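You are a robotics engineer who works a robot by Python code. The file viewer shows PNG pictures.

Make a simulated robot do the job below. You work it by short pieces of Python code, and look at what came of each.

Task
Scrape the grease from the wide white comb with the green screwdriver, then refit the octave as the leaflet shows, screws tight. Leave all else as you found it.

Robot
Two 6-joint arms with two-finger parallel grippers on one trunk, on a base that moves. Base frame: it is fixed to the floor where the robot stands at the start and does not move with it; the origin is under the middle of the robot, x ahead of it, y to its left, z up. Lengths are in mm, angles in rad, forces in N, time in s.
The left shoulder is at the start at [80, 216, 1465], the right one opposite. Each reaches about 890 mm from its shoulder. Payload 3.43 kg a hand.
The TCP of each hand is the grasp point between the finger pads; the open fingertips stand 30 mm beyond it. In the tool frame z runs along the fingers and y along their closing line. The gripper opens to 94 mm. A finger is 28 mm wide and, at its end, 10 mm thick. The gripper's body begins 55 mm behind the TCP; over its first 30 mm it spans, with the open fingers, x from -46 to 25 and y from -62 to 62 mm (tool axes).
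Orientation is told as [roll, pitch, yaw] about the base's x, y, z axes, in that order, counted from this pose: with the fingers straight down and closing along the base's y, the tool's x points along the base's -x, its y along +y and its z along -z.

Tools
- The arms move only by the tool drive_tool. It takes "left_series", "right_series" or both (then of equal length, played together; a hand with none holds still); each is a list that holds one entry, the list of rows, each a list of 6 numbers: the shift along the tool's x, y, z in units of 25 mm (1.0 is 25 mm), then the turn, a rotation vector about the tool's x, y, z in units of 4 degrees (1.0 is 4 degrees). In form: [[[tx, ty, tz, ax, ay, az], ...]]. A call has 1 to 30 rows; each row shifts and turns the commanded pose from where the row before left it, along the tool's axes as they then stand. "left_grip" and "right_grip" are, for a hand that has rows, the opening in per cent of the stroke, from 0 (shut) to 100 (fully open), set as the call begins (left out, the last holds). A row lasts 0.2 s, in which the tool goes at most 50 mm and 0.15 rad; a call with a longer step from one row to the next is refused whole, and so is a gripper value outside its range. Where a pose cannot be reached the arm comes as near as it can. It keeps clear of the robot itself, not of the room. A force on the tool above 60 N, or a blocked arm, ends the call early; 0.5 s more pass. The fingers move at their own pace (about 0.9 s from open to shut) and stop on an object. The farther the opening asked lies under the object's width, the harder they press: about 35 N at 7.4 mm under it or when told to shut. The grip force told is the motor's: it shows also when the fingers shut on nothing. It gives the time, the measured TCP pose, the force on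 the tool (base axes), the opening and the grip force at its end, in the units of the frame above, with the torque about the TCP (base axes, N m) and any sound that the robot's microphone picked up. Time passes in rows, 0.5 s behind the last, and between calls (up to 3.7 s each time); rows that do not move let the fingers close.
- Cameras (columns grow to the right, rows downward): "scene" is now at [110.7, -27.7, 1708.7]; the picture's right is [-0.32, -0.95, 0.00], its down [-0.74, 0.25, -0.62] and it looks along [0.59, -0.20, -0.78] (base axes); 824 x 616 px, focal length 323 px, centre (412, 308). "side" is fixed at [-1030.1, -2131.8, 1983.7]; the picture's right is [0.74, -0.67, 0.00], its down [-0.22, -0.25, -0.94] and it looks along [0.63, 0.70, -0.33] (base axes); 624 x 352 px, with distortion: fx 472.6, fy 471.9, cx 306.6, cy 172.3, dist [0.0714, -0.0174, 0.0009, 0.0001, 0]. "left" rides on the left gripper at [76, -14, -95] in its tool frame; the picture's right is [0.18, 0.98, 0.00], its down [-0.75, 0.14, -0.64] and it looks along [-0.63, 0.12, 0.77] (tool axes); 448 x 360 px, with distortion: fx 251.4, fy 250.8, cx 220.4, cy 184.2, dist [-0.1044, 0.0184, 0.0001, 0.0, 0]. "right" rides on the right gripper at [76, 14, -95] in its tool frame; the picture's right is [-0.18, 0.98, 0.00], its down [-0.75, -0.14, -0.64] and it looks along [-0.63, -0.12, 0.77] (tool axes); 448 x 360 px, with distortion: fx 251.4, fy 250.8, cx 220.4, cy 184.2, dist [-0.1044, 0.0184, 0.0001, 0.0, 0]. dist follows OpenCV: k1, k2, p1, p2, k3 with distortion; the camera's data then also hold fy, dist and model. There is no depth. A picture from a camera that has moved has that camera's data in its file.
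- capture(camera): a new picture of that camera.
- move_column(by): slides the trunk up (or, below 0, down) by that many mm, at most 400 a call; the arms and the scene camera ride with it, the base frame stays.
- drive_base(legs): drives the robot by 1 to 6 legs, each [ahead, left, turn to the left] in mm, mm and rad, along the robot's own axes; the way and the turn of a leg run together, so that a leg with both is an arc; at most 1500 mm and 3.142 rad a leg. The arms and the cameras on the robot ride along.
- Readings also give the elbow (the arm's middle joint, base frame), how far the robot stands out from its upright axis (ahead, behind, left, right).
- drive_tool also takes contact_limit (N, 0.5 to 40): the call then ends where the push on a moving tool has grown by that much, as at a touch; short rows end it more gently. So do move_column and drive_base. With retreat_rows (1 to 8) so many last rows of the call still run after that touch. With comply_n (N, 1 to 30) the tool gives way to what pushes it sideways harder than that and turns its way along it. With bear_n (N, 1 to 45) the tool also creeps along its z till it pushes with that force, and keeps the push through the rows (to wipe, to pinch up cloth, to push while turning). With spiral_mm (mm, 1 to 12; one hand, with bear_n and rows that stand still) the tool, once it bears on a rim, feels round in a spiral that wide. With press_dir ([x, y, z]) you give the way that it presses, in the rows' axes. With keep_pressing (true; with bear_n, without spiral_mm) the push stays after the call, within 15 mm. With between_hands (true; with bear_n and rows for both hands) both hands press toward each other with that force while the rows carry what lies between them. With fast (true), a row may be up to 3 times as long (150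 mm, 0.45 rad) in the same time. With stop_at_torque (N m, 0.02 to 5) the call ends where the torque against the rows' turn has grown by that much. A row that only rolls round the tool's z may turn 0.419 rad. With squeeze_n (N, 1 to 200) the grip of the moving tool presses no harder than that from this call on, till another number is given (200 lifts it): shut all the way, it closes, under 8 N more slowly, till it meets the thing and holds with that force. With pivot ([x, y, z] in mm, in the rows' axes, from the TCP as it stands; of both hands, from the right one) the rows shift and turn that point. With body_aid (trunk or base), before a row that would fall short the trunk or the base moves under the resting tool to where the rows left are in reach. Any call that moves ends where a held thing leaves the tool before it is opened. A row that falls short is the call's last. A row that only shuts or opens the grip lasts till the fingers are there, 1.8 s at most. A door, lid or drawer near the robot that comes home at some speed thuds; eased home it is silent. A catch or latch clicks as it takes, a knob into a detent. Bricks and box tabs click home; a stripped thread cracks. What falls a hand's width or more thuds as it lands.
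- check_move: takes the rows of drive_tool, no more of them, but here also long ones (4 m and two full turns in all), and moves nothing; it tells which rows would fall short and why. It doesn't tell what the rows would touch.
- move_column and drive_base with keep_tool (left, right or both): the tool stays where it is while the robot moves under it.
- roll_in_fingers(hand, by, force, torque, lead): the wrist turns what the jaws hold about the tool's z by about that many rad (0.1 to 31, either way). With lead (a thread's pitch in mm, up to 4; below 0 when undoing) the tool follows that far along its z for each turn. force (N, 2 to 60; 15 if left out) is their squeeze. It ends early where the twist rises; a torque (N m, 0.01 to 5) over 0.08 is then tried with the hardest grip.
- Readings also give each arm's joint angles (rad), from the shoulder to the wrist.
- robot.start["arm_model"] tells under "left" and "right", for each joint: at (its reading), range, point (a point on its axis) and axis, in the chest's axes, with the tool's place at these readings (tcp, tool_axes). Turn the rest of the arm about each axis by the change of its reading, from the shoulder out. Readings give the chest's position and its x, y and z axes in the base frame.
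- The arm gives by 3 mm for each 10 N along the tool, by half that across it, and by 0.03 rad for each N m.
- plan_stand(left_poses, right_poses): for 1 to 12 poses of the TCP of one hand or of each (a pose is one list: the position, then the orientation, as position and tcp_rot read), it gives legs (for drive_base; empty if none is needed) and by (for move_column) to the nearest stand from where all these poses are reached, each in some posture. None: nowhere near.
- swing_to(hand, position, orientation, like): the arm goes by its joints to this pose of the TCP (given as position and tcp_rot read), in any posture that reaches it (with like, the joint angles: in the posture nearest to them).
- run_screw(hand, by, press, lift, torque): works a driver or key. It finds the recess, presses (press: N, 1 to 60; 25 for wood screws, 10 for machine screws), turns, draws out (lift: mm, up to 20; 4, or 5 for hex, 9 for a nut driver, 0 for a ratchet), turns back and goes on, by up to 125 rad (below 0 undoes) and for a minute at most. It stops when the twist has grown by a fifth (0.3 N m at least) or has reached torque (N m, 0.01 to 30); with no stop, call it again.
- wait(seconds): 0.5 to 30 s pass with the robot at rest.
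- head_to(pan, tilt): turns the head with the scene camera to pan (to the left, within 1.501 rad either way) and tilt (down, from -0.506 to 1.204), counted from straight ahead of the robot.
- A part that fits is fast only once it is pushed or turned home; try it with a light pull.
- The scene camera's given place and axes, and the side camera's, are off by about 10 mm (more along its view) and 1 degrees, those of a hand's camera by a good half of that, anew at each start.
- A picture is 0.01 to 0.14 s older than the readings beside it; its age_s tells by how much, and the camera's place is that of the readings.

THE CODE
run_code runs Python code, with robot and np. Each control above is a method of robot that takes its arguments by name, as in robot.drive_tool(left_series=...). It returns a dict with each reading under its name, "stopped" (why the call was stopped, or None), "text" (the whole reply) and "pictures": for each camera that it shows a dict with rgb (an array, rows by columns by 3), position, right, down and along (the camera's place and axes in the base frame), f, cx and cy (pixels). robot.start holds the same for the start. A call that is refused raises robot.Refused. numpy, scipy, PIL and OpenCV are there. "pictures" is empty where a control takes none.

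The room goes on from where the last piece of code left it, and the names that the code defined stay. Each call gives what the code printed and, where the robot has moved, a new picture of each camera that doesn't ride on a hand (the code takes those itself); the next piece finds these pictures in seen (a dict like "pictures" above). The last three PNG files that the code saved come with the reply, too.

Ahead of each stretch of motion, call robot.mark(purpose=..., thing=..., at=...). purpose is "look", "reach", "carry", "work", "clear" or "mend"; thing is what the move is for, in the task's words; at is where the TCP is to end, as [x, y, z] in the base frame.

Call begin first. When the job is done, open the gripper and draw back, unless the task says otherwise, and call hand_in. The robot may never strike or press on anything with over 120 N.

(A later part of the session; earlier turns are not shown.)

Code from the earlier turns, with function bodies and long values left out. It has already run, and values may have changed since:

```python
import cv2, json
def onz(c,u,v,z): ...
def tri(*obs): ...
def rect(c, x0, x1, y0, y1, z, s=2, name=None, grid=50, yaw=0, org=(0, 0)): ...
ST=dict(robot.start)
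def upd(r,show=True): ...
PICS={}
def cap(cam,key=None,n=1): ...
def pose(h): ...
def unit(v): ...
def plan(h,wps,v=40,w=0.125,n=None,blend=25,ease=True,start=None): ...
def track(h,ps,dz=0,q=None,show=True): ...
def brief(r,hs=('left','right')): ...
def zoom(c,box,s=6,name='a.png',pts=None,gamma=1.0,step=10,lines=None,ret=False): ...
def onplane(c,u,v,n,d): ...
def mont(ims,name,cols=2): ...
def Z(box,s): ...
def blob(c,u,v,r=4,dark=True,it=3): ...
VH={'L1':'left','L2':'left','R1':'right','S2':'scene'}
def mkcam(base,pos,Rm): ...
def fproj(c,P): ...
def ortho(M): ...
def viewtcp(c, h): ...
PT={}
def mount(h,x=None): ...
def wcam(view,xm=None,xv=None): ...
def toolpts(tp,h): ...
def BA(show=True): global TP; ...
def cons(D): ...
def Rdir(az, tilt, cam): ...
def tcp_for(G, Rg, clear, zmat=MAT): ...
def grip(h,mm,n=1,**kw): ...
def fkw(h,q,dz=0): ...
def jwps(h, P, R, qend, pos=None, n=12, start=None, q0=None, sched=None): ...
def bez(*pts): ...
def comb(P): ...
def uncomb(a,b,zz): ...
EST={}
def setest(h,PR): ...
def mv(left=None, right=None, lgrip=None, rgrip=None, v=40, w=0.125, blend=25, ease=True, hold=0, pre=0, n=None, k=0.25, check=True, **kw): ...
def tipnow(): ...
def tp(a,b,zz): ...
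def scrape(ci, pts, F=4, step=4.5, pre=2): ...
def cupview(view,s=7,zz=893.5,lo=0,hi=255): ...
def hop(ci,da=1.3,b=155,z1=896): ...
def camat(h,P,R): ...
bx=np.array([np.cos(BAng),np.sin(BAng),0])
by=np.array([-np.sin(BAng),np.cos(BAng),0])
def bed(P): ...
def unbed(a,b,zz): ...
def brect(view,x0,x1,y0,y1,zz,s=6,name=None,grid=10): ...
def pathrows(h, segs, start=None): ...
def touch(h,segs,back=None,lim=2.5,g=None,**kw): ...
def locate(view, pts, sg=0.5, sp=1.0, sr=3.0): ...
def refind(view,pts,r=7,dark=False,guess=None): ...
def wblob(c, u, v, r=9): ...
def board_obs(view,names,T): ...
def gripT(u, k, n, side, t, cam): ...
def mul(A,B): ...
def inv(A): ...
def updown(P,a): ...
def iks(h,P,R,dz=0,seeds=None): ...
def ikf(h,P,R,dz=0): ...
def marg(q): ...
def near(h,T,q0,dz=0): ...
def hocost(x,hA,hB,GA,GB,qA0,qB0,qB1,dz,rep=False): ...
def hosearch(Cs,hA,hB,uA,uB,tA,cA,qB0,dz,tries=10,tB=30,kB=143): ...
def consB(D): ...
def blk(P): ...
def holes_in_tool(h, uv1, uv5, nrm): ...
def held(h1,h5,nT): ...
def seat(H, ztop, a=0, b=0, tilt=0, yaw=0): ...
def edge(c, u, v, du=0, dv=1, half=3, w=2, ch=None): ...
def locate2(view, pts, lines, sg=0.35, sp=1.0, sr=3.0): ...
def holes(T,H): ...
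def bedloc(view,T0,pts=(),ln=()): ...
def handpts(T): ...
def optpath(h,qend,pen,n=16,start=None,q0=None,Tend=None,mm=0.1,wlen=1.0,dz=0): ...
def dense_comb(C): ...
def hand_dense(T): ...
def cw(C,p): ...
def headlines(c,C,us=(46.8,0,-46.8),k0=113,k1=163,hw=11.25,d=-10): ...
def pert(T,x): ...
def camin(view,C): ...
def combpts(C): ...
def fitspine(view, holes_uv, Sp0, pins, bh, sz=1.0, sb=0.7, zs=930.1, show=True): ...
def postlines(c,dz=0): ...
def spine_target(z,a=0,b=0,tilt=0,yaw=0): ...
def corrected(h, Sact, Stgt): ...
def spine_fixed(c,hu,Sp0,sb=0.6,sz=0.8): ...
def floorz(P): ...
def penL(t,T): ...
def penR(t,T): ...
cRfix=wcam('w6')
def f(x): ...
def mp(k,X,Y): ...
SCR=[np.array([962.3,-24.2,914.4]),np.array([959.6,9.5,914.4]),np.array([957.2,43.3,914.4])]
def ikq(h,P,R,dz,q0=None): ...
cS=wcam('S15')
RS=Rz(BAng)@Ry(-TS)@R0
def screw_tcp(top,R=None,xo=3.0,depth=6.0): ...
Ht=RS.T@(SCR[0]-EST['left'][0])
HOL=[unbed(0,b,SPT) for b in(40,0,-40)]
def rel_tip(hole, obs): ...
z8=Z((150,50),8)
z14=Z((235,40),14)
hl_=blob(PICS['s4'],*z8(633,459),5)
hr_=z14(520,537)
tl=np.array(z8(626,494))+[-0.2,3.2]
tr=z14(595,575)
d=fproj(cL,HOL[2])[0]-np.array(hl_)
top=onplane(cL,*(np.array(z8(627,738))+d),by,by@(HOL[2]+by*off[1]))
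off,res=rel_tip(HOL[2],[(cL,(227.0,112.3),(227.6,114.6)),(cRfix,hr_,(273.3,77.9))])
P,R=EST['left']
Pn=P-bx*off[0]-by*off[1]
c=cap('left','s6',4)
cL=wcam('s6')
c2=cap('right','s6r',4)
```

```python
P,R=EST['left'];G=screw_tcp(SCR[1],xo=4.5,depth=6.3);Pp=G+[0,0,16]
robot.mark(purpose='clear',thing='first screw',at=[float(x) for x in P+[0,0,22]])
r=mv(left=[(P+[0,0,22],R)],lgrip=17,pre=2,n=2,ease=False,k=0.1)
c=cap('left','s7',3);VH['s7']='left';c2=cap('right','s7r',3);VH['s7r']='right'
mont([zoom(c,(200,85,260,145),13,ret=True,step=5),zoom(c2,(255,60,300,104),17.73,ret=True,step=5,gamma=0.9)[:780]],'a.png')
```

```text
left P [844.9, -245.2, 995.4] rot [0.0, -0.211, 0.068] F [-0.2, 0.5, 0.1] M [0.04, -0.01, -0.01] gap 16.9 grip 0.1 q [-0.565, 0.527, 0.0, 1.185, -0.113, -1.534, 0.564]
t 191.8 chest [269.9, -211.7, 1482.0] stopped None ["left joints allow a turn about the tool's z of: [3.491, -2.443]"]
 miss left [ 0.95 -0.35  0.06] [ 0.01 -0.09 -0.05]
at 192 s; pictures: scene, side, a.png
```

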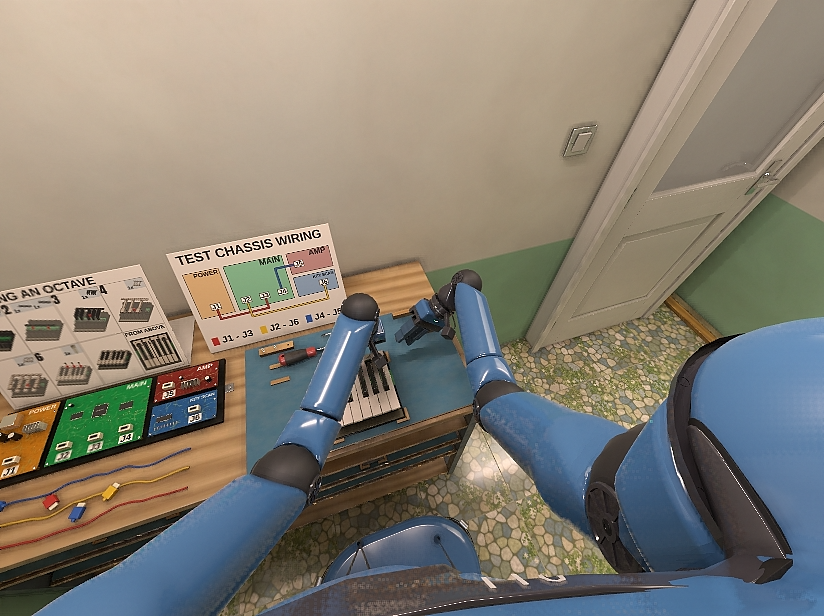

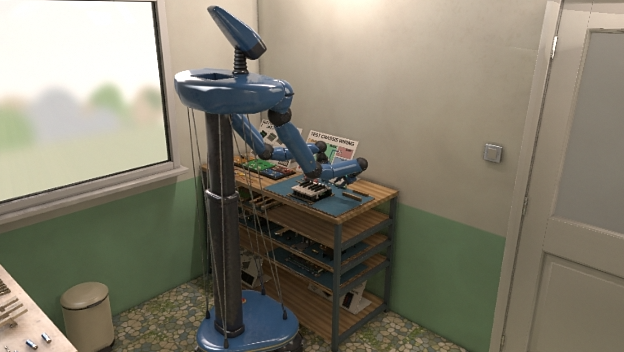

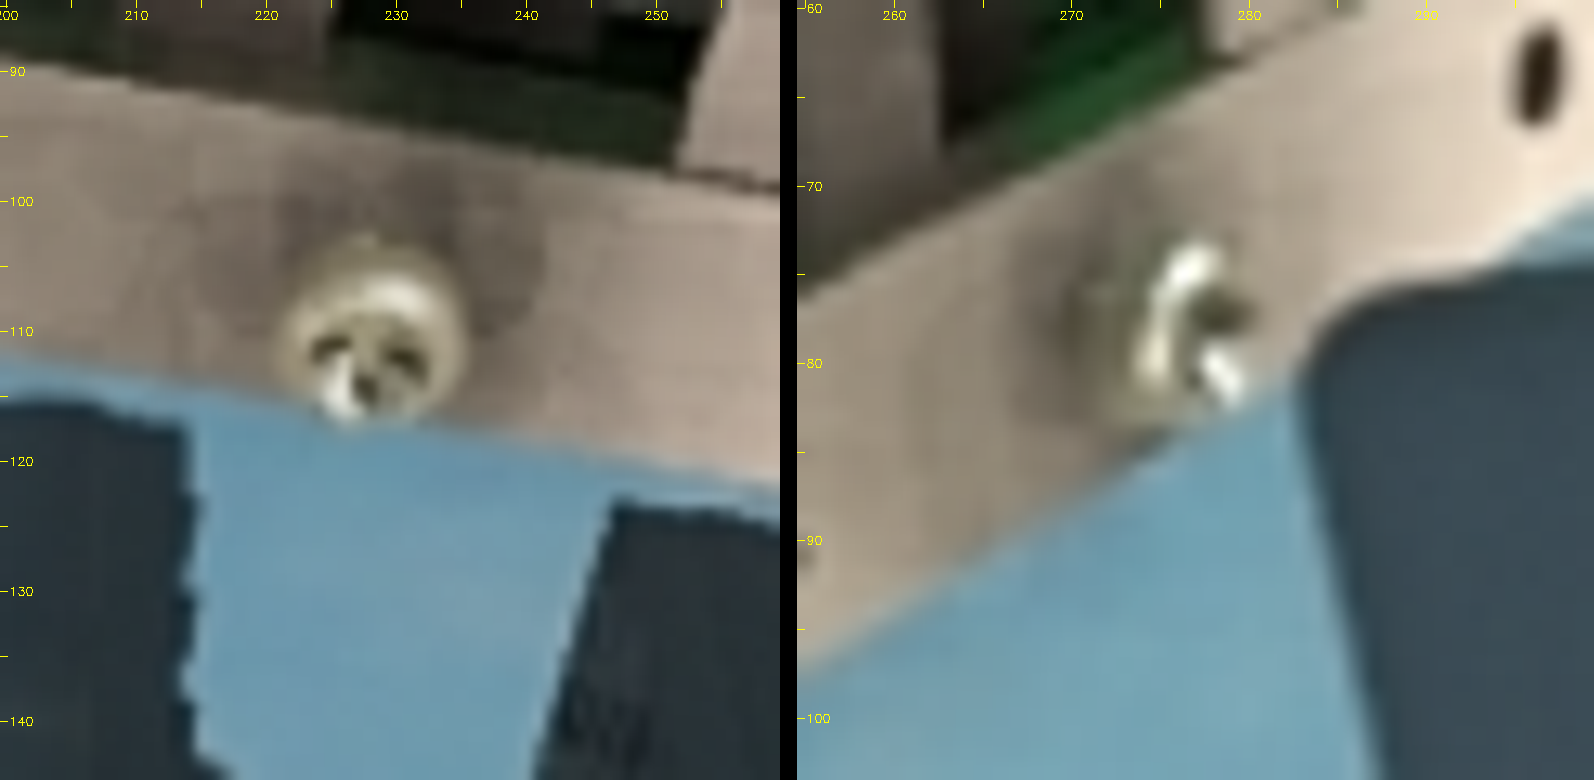

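```python
def go_screw(i,key):
    P,R=EST['left'];G=screw_tcp(SCR[i],xo=4.5,depth=6.3);Pp=G+[0,0,9]
    robot.mark(purpose='reach',thing=['first','second','third'][i]+' screw',at=[float(x) for x in G])
    mid=P+(G-P)*0.75;mid[2]=992
    r=mv(left=[(mid,RS),(Pp+[0,0,12],RS),(Pp,RS)],v=42,blend=35,hold=3)
    c=cap('left',key,4);VH[key]='left';cL=wcam(key)
    zoom(c,(180,90,300,170),10,'a.png',pts=fproj(cL,np.array(SCR)));return cL
cL=go_screw(1,'t1')
```

```text
left P [959.6, 11.9, 946.6] rot [0.0, -0.211, 0.068] F [0.7, -0.1, -0.2] M [-0.02, 0.04, 0.0] gap 16.9 grip 0.0 q [-0.066, 0.778, 0.0, 0.579, -0.017, -1.148, 0.075]
t 194.2 chest [269.9, -211.6, 1482.0] stopped None ['left_mean force: [0.03, 0.28, -0.26]', 'right_mean force: [0.0, -0.18, -0.2]', "left joints allow a turn about the tool's z of: [2.967, -2.793]"]
 miss left [ 0.28  2.03 -0.23] [ 0.01 -0.09 -0.05]
at 194 s; pictures: scene, side, a.png
```

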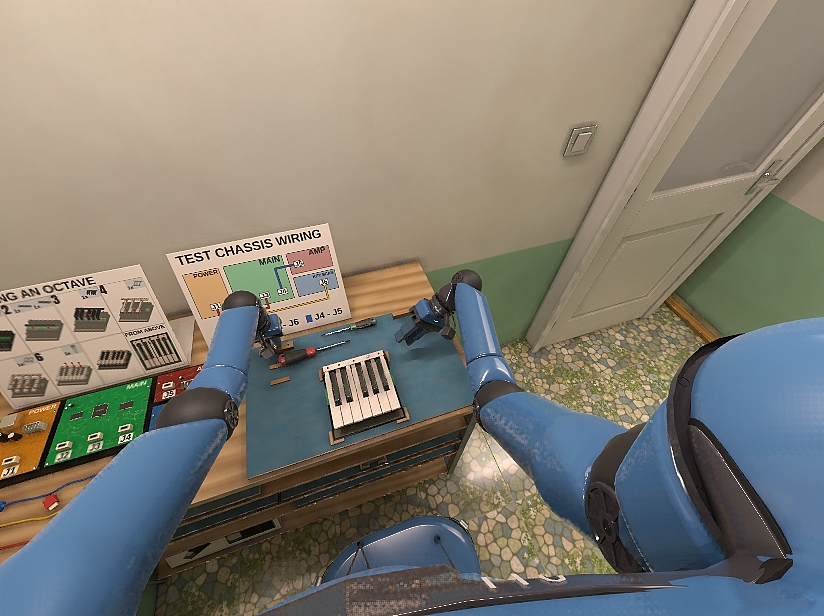

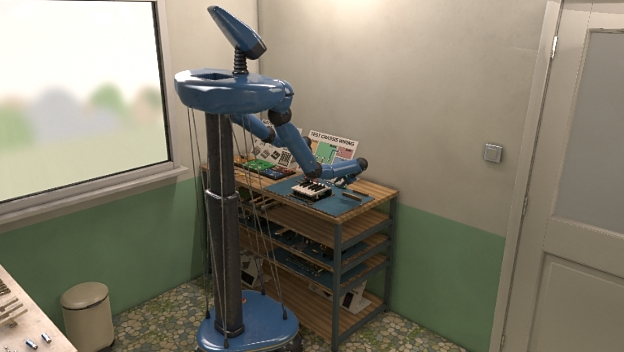

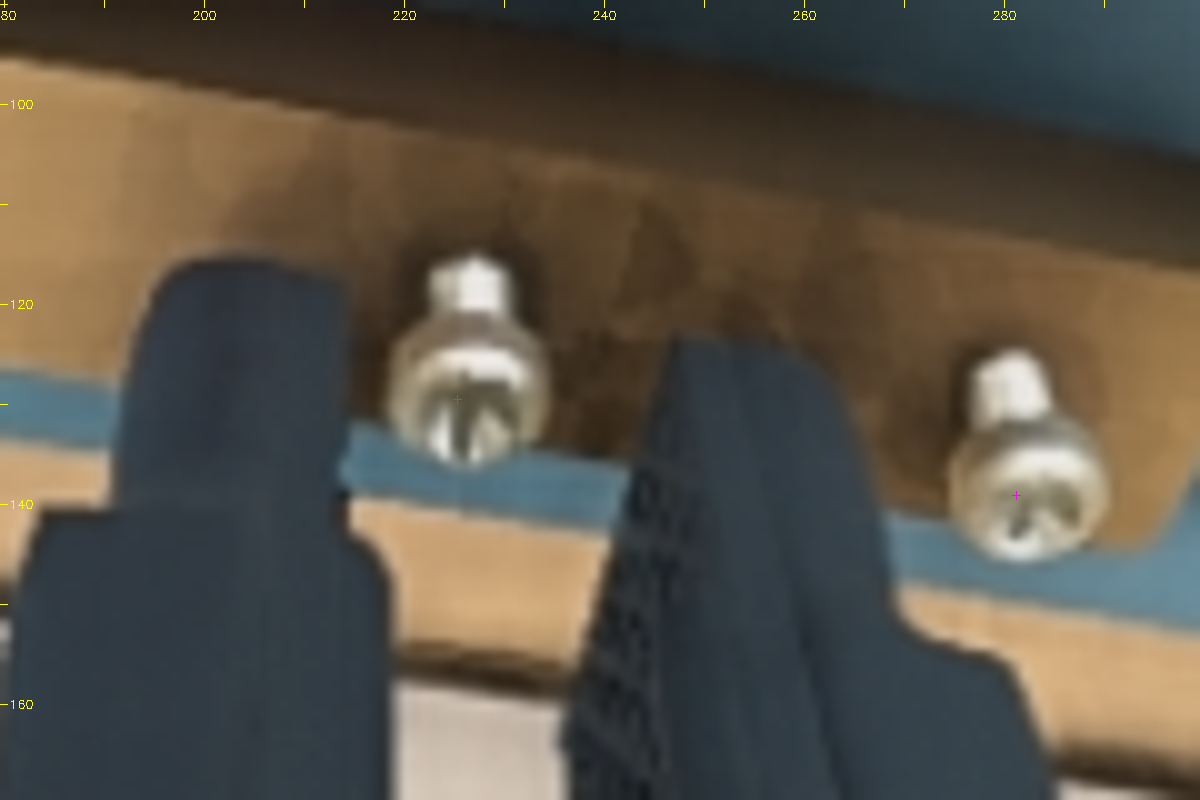

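```python
def pick_and_carry(i,cL,px,hole,key):
    top=onz(cL,*px,914.4);d=screw_tcp(top,xo=4.5,depth=6.3)-cL['T'][0];print('top',top,'step',d)
    P,R=EST['left'];r=mv(left=[(P+d,RS)],n=2,hold=2,k=0.2)
    r=grip('left',0,n=1);assert 7<ST['left_finger_gap']<9.6
    c=cap('left',key+'g',3);VH[key+'g']='left'
    P,R=EST['left'];Hv=hole+[0,0,29]-RS@np.array([4.5,0,23.0])-bx*0.8
    robot.mark(purpose='carry',thing=['first','second','third'][i]+' screw',at=[float(x) for x in Hv])
    rows1,ps1=plan('left',[(P+[0,0,18],R)],n=2,ease=False,start=EST['left'])
    u=unit((Hv-P)*[1,1,0])
    rows2,ps2=plan('left',[(P+u*7+[0,0,42],R),(P+u*75+[0,0,66],R),(Hv-u*14+[0,0,12],RS),(Hv,RS)],v=40,blend=30,start=ps1[-1])
    q,e,m=track('left',ps1+ps2);assert e<1
    r=robot.drive_tool(left_series=[rows1+rows2+[[0.]*6]*1]);upd(r,False);brief(r,['left'])
    d=pose('left')[0]-Hv;print('miss',d);setest('left',(Hv+0.3*d,RS))
    c=cap('left',key,4);VH[key]='left';c2=cap('right',key+'r',4);VH[key+'r']='right'
    u0,v0=np.round(fproj(cRfix,hole)[0]);global boxR;boxR=(u0-14,v0-18,u0+26,v0+26)
    mont([zoom(c,(205,95,255,150),15,ret=True,step=5),zoom(c2,boxR,18.75,ret=True,step=5,gamma=0.9)],'a.png');print(boxR)
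    return wcam(key)
cL=pick_and_carry(1,cL,Z((180,90),10)(468,412),HOL[1],'t2')
```

```text
top [960.43  10.78 914.4 ] step [ 0.51 -0.47 -8.48]
left P [960.8, 9.2, 937.5] rot [0.001, -0.211, 0.068] F [-0.2, -0.2, -0.1] M [-0.01, -0.03, 0.02] gap 16.9 grip 0.1 q [-0.068, 0.808, 0.0, 0.496, -0.017, -1.093, 0.079]
t 195.1 chest [270.2, -211.5, 1482.0] stopped None ['left_mean force: [-0.04, 0.23, 0.05]', 'right_mean force: [-0.18, 0.27, 0.16]', "left joints allow a turn about the tool's z of: [2.967, -2.793]"]
 miss left [ 0.9  -0.71 -0.8 ] [ 0.06 -0.09 -0.03]
left P [960.4, 8.8, 938.6] rot [0.0, -0.211, 0.068] F [0.7, 0.4, 1.5] M [-0.02, -0.05, 0.0] gap 8.2 grip 35.2 q [-0.068, 0.803, 0.0, 0.506, -0.017, -1.098, 0.079]
t 195.9 chest [270.0, -211.7, 1482.0] stopped None ['left_mean force: [0.45, 0.19, -0.02]', 'right_mean force: [0.2, 0.06, -0.07]', "left joints allow a turn about the tool's z of: [2.967, -2.793]"]
left rows 11 ik err 0.0 margin 0.42 dq 0.17 q [-0.5   0.45  0.    1.29 -0.1  -1.56  0.5 ]
left P [842.4, -204.2, 991.2] rot [0.0, -0.211, 0.068] F [0.1, 0.1, -0.2] M [0.02, -0.03, 0.02] gap 8.2 grip 35.5 q [-0.501, 0.463, 0.0, 1.279, -0.101, -1.557, 0.497]
t 198.7 chest [270.1, -211.5, 1482.0] stopped None ["left joints allow a turn about the tool's z of: [3.491, -2.443]"]
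miss [1.54 0.74 0.57]
(np.float64(282.0), np.float64(46.0), np.float64(322.0), np.float64(90.0))
at 199 s; pictures: scene, side, a.png
```

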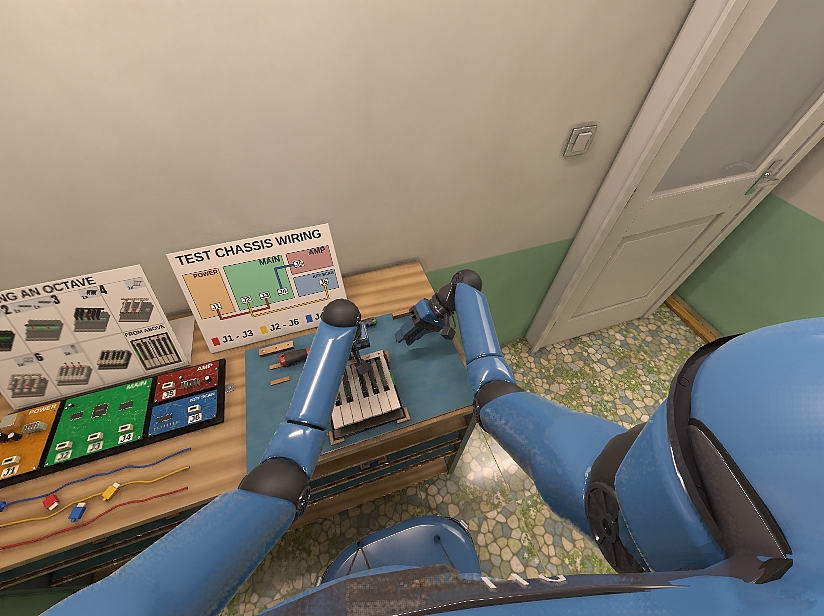

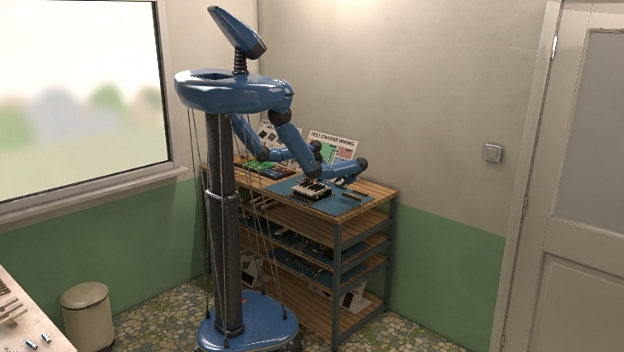

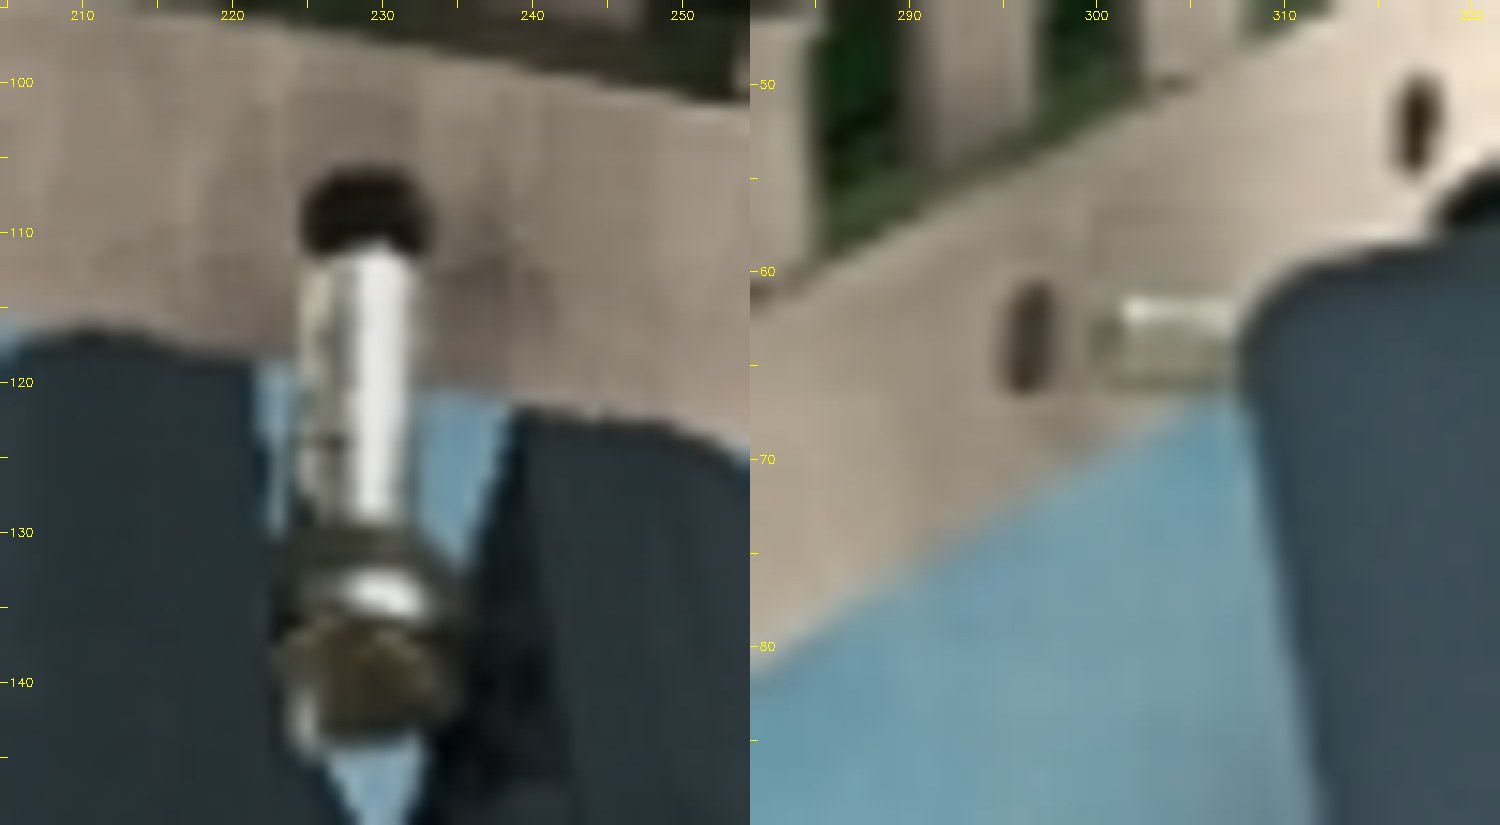

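```python
off,res=rel_tip(HOL[1],[(cL,(229.0,109.3),(228.7,114.1)),(cRfix,(296.4,63.7),(301.0,63.8))]);print(off,res)
def insert(off,key):
    P,R=EST['left'];Pn=P-bx*off[0]-by*off[1]
    r=touch('left',[(Pn+[0,0,-off[2]+1.5],R,1.8),(Pn+[0,0,-off[2]-13],R,1.8)],lim=3.0)
    c=cap('left',key,4);VH[key]='left';c2=cap('right',key+'r',4);VH[key+'r']='right'
    mont([zoom(c,(205,100,255,155),15,ret=True,step=5,gamma=0.7),zoom(c2,boxR,18.75,ret=True,step=5,gamma=0.9)],'a.png');return r
r=insert(off,'t3')
```

```text
[-0.21 -0.18  5.09] [0.1, 0.1]
left P [842.1, -204.2, 971.5] rot [0.0, -0.211, 0.068] F [-1.7, -0.1, 0.1] M [0.0, -0.03, 0.0] gap 8.2 grip 34.9 q [-0.499, 0.461, 0.0, 1.225, -0.103, -1.501, 0.501]
t 201.4 chest [270.1, -211.7, 1482.0] stopped None ["left joints allow a turn about the tool's z of: [3.491, -2.443]"]
 miss [ 0.58  0.33 -1.22] [ 0.01 -0.09 -0.05]
at 201 s; pictures: scene, side, a.png
```

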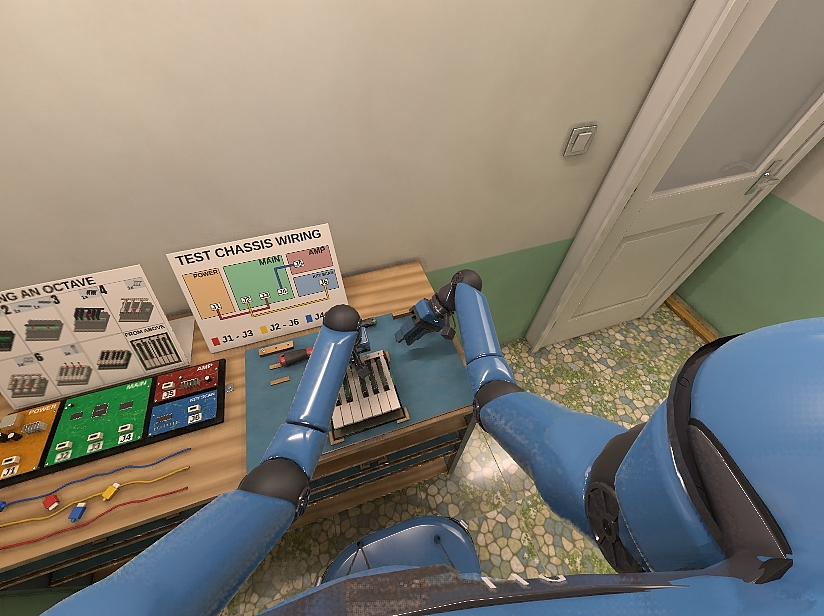

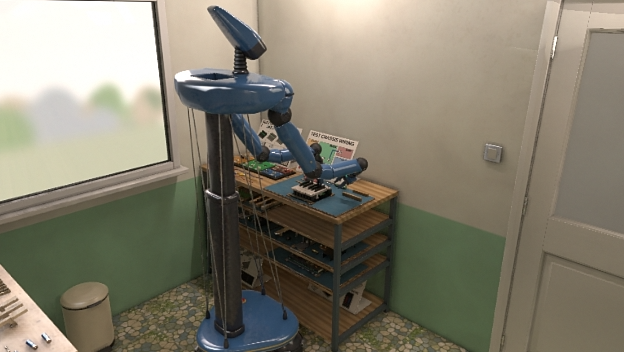

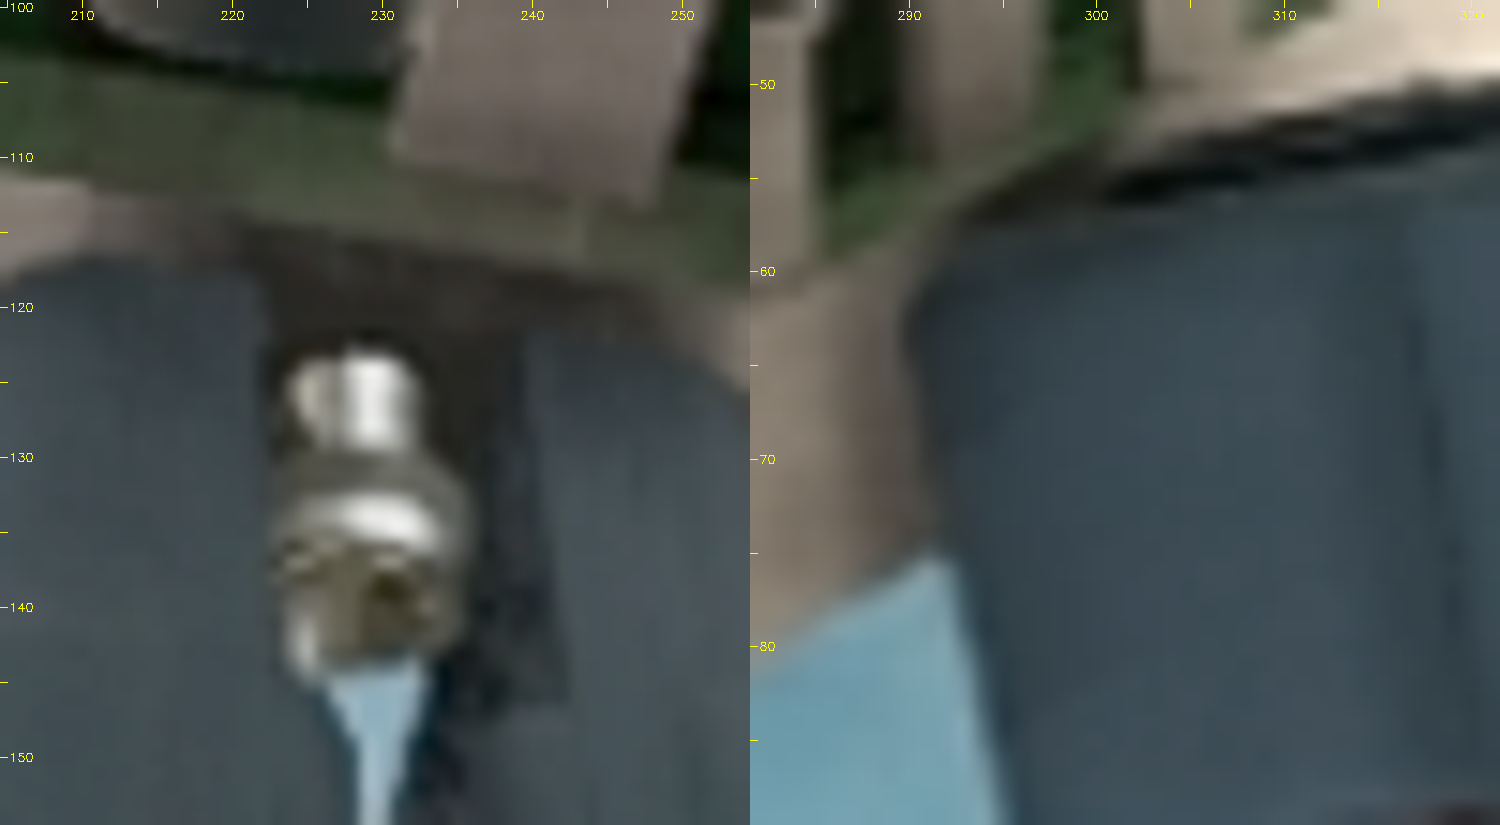

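```python
SCR[2]=SCR[2]+[0.4,0.3,0]
P,R=EST['left'];G=screw_tcp(SCR[2],xo=4.5,depth=6.3);Pp=G+[0,0,9]
robot.mark(purpose='clear',thing='second screw',at=[float(x) for x in P+[0,0,20]])
r=mv(left=[(P+[0,0,20],R)],lgrip=17,pre=2,n=2,ease=False,k=0.2)
c2=cap('right','t4r',3);VH['t4r']='right'
cL=go_screw(2,'u1')
c2=cap('right','u1r',3);VH['u1r']='right';zoom(c2,(235,35,345,110),12,'b.png',gamma=1.3)
```

```text
left P [841.0, -205.1, 992.6] rot [0.0, -0.211, 0.068] F [-0.3, -0.2, -0.7] M [-0.01, 0.0, 0.01] gap 16.7 grip 0.0 q [-0.499, 0.461, 0.0, 1.288, -0.101, -1.564, 0.494]
t 203.2 chest [269.8, -211.7, 1482.0] stopped None ["left joints allow a turn about the tool's z of: [3.491, -2.443]"]
 miss left [-0.67 -0.65  0.19] [ 0.01 -0.09 -0.05]
left P [957.7, 44.9, 947.4] rot [0.0, -0.209, 0.068] F [-0.6, -0.5, -0.2] M [-0.02, -0.01, -0.02] gap 16.7 grip 0.1 q [-0.009, 0.766, 0.0, 0.606, -0.003, -1.162, 0.014]
t 206.0 chest [270.3, -211.5, 1482.0] stopped None ['left_mean force: [-0.2, -0.15, -0.19]', 'right_mean force: [0.19, 0.1, -0.25]', "left joints allow a turn about the tool's z of: [2.967, -2.967]"]
 miss left [0.38 1.13 0.57] [-0.    0.03 -0.05]
at 206 s; pictures: scene, side, a.png, b.png
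```

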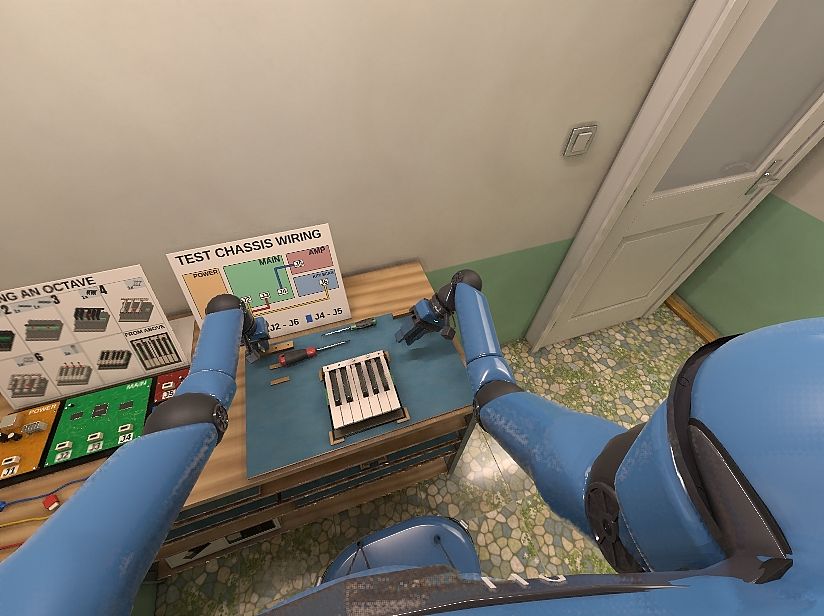

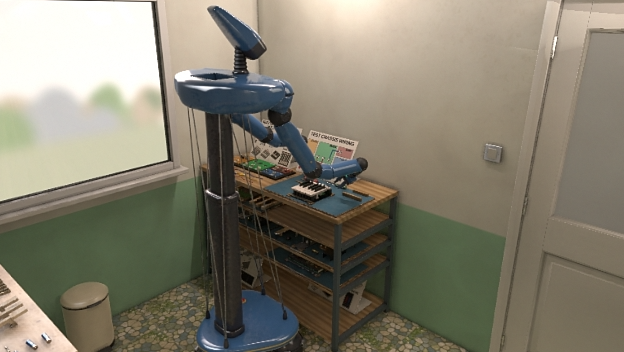

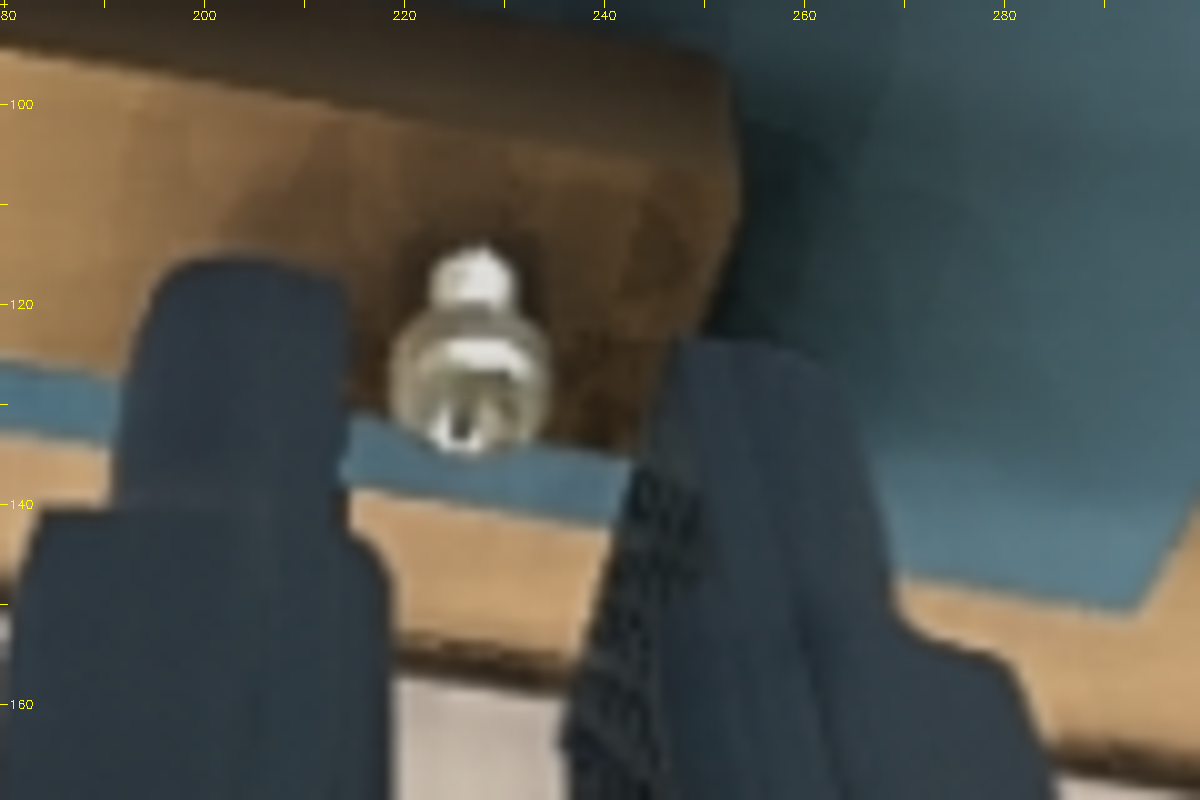

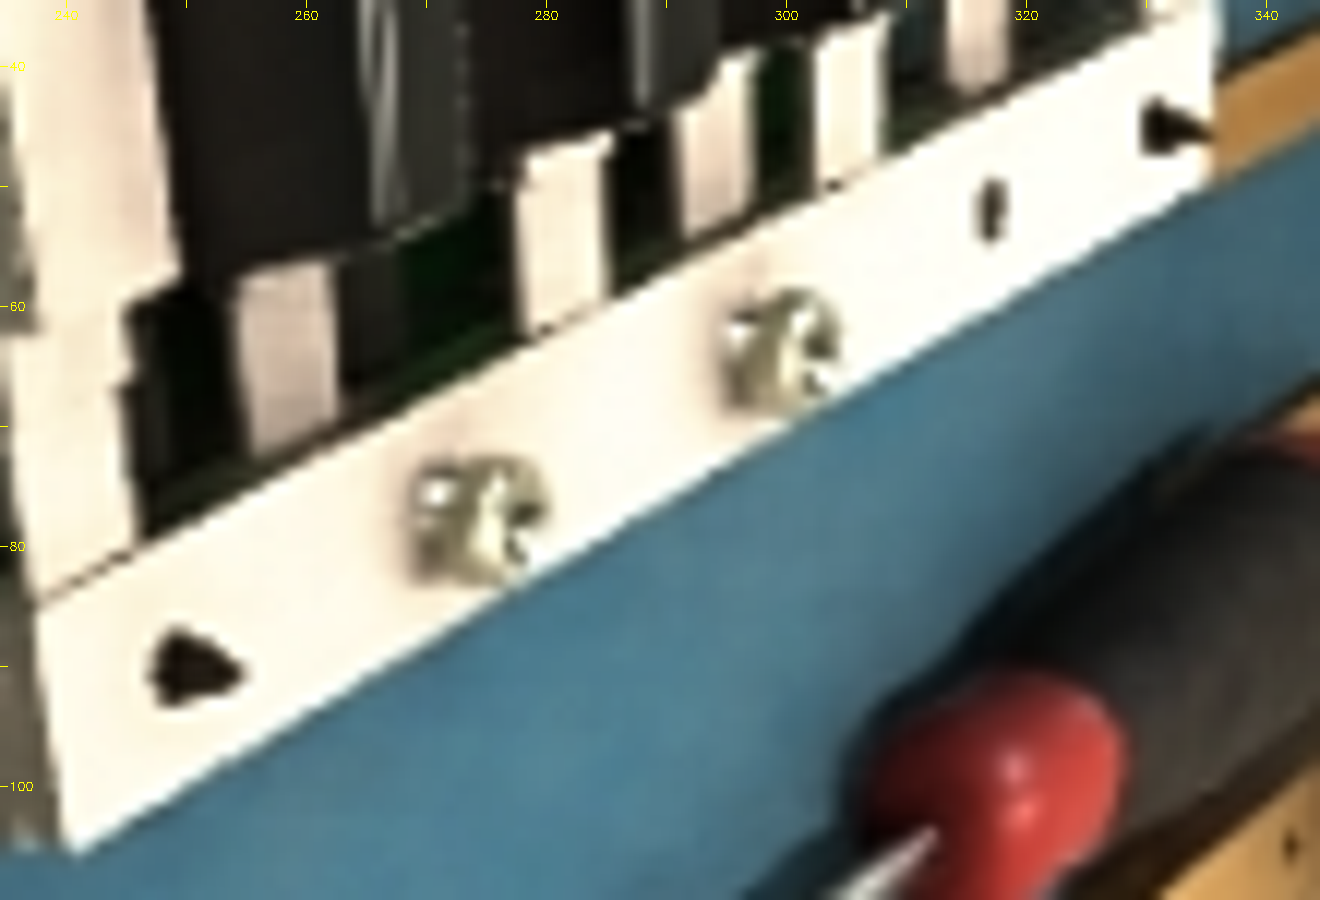

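```python
cL=pick_and_carry(2,cL,Z((180,90),10)(469,405),HOL[0],'u2')
```

```text
top [958.23  44.18 914.4 ] step [ 0.54 -0.36 -9.23]
left P [957.7, 43.7, 937.6] rot [0.001, -0.211, 0.068] F [0.5, -0.4, 0.3] M [0.01, -0.03, 0.01] gap 16.7 grip 0.1 q [-0.01, 0.792, 0.0, 0.524, -0.005, -1.107, 0.016]
t 206.8 chest [270.1, -211.7, 1482.0] stopped None ['left_mean force: [0.46, -0.21, -0.17]', 'right_mean force: [0.11, -0.21, -0.05]', "left joints allow a turn about the tool's z of: [2.967, -2.967]"]
 miss left [-0.26  0.01 -0.15] [ 0.06 -0.09 -0.03]
left P [957.7, 43.7, 937.2] rot [0.001, -0.209, 0.068] F [-0.5, 0.0, 0.1] M [-0.02, 0.02, 0.0] gap 7.8 grip 35.1 q [-0.01, 0.796, 0.0, 0.518, -0.005, -1.103, 0.016]
t 207.6 chest [270.0, -211.6, 1482.0] stopped None ['left_mean force: [0.0, 0.19, 0.22]', 'right_mean force: [-0.02, -0.08, 0.05]', "left joints allow a turn about the tool's z of: [2.967, -2.967]"]
left rows 10 ik err 0.0 margin 0.40 dq 0.20 q [-0.43  0.4   0.    1.38 -0.09 -1.59  0.43]
left P [838.5, -165.9, 989.7] rot [0.001, -0.209, 0.068] F [-0.1, 1.3, -0.4] M [0.0, 0.05, -0.01] gap 7.8 grip 34.8 q [-0.431, 0.405, 0.0, 1.368, -0.089, -1.583, 0.426]
t 210.0 chest [270.2, -211.5, 1482.0] stopped None ["left joints allow a turn about the tool's z of: [3.316, -2.443]"]
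miss [ 0.39 -0.86 -0.93]
(np.float64(303.0), np.float64(35.0), np.float64(343.0), np.float64(79.0))
at 210 s; pictures: scene, side, a.png
```

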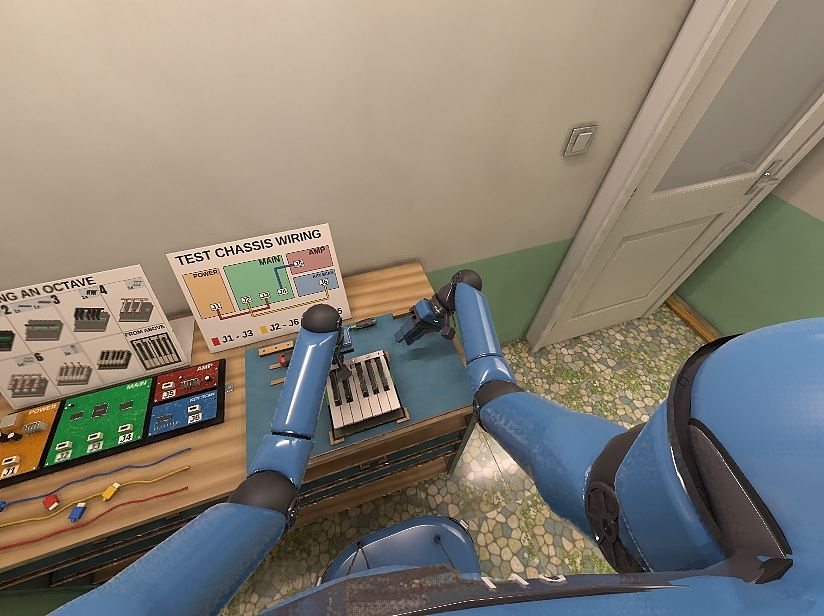

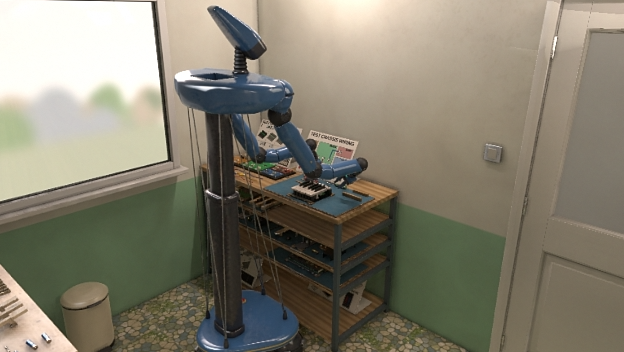

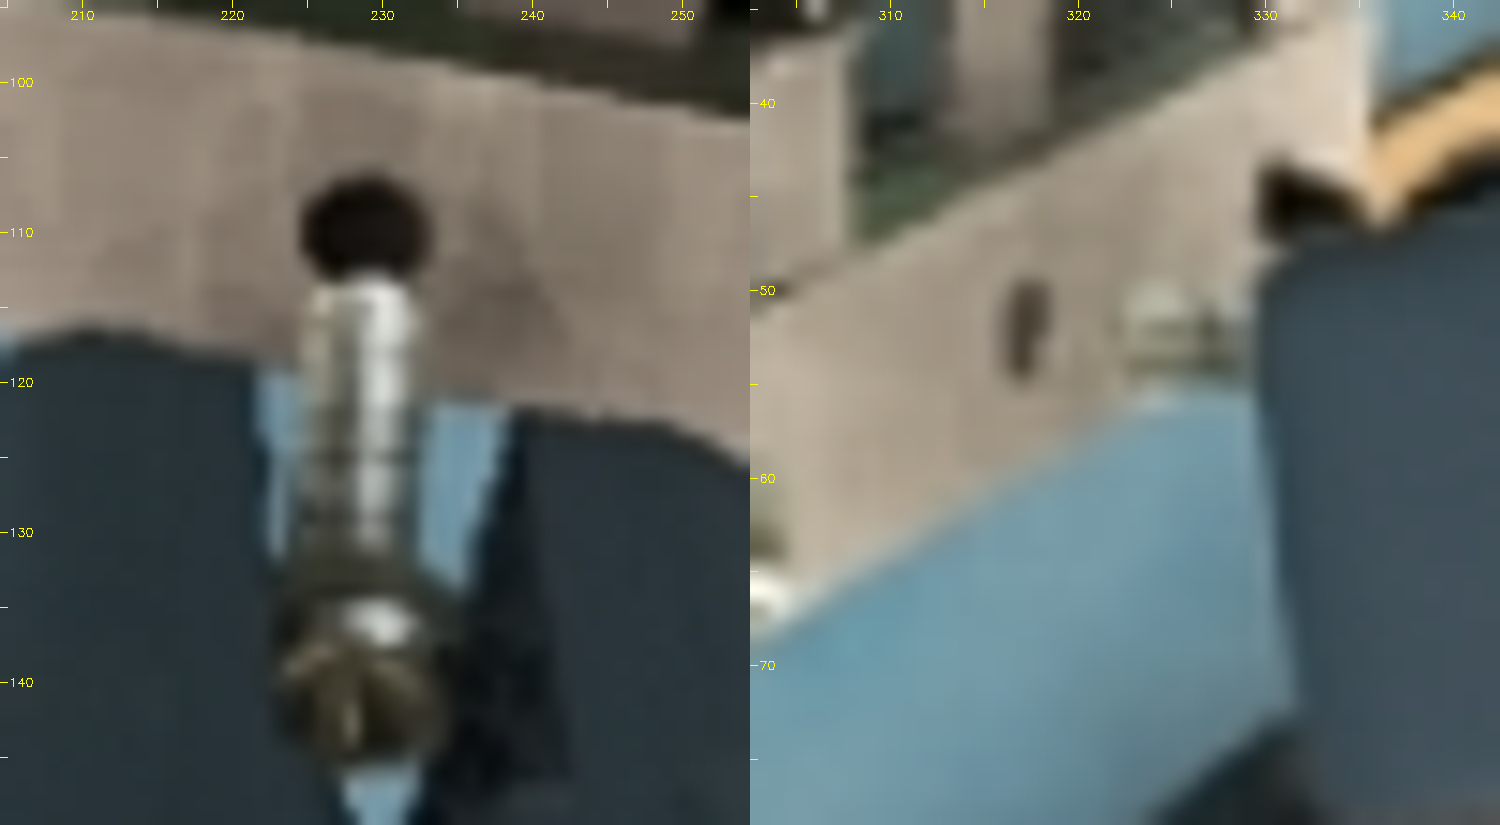

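```python
off,res=rel_tip(HOL[0],[(cL,(229.0,109.9),(228.8,116.0)),(cRfix,(317.2,52.1),(322.8,52.1))]);print(off,res)
assert abs(off[0])<1 and abs(off[1])<1 and 4<off[2]<8
r=insert(off,'u3')
```

```text
[-0.23 -0.11  6.33] [0.2, 0.2]
left P [839.8, -166.8, 972.1] rot [0.001, -0.209, 0.068] F [-0.7, 0.1, 1.7] M [0.0, 0.03, 0.02] gap 7.8 grip 35.1 q [-0.431, 0.407, 0.0, 1.307, -0.089, -1.524, 0.431]
t 212.7 chest [269.8, -211.6, 1482.0] stopped None ["left joints allow a turn about the tool's z of: [3.316, -2.443]"]
 miss [ 1.35 -1.63  1.07] [ 0.05  0.03 -0.03]
at 213 s; pictures: scene, side, a.png
```

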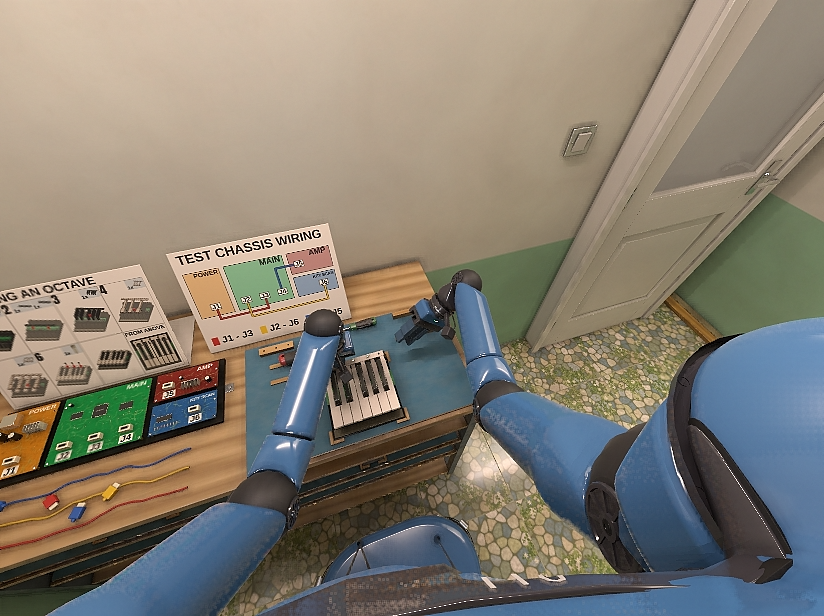

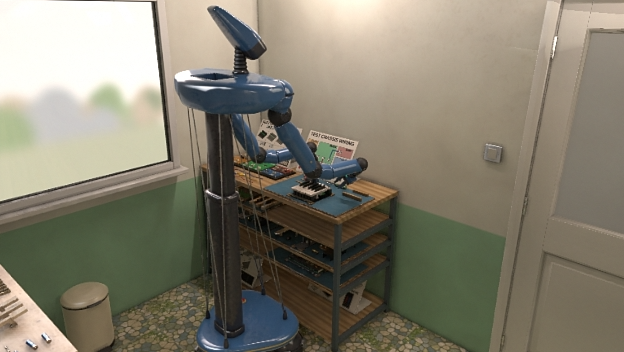

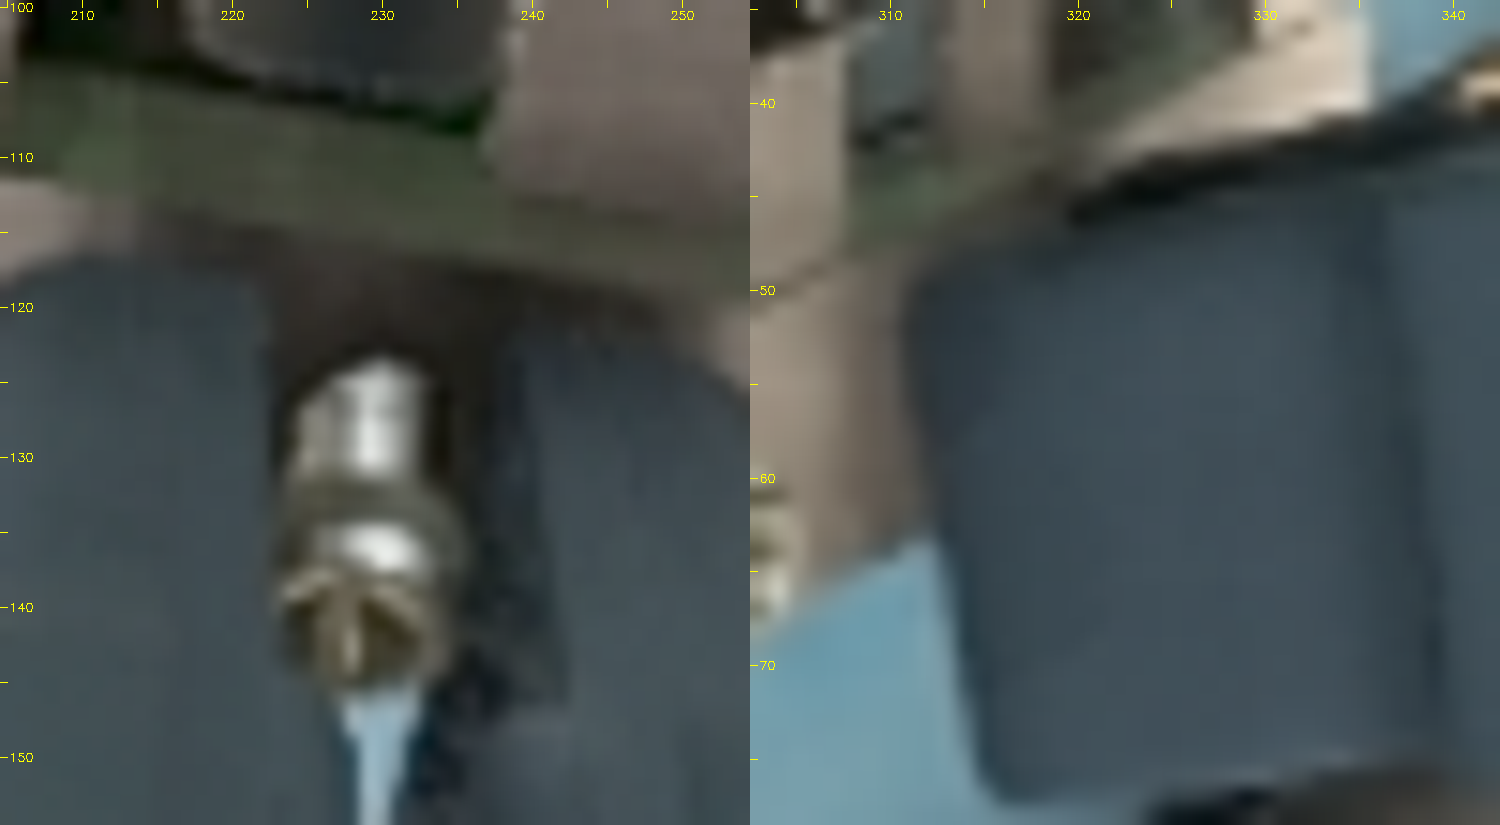

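```python
z5=Z((150,210),5);z12=Z((235,35),12)
print(PT['rtip'])
J=tri((cS,*z5(830,702)),(cRfix,*z12(933,829)),(wcam('L8'),334.3,69.8));print('junction',J)
ims=[]
for k in('L2','S15','s1','R30','n4','w6l'):
    ims.append(rect(wcam(k),880,975,-220,30,909,s=4,grid=20))
    cv2.putText(ims[-1],k,(900,360),0,1,(255,0,255),2)
mont(ims,'a.png')
```

```text
[ 937.35 -203.64  896.37]
junction (array([ 921.41, -102.86,  904.43]), [0.8, 1.3, 0.5])
at 213 s; pictures: a.png
```

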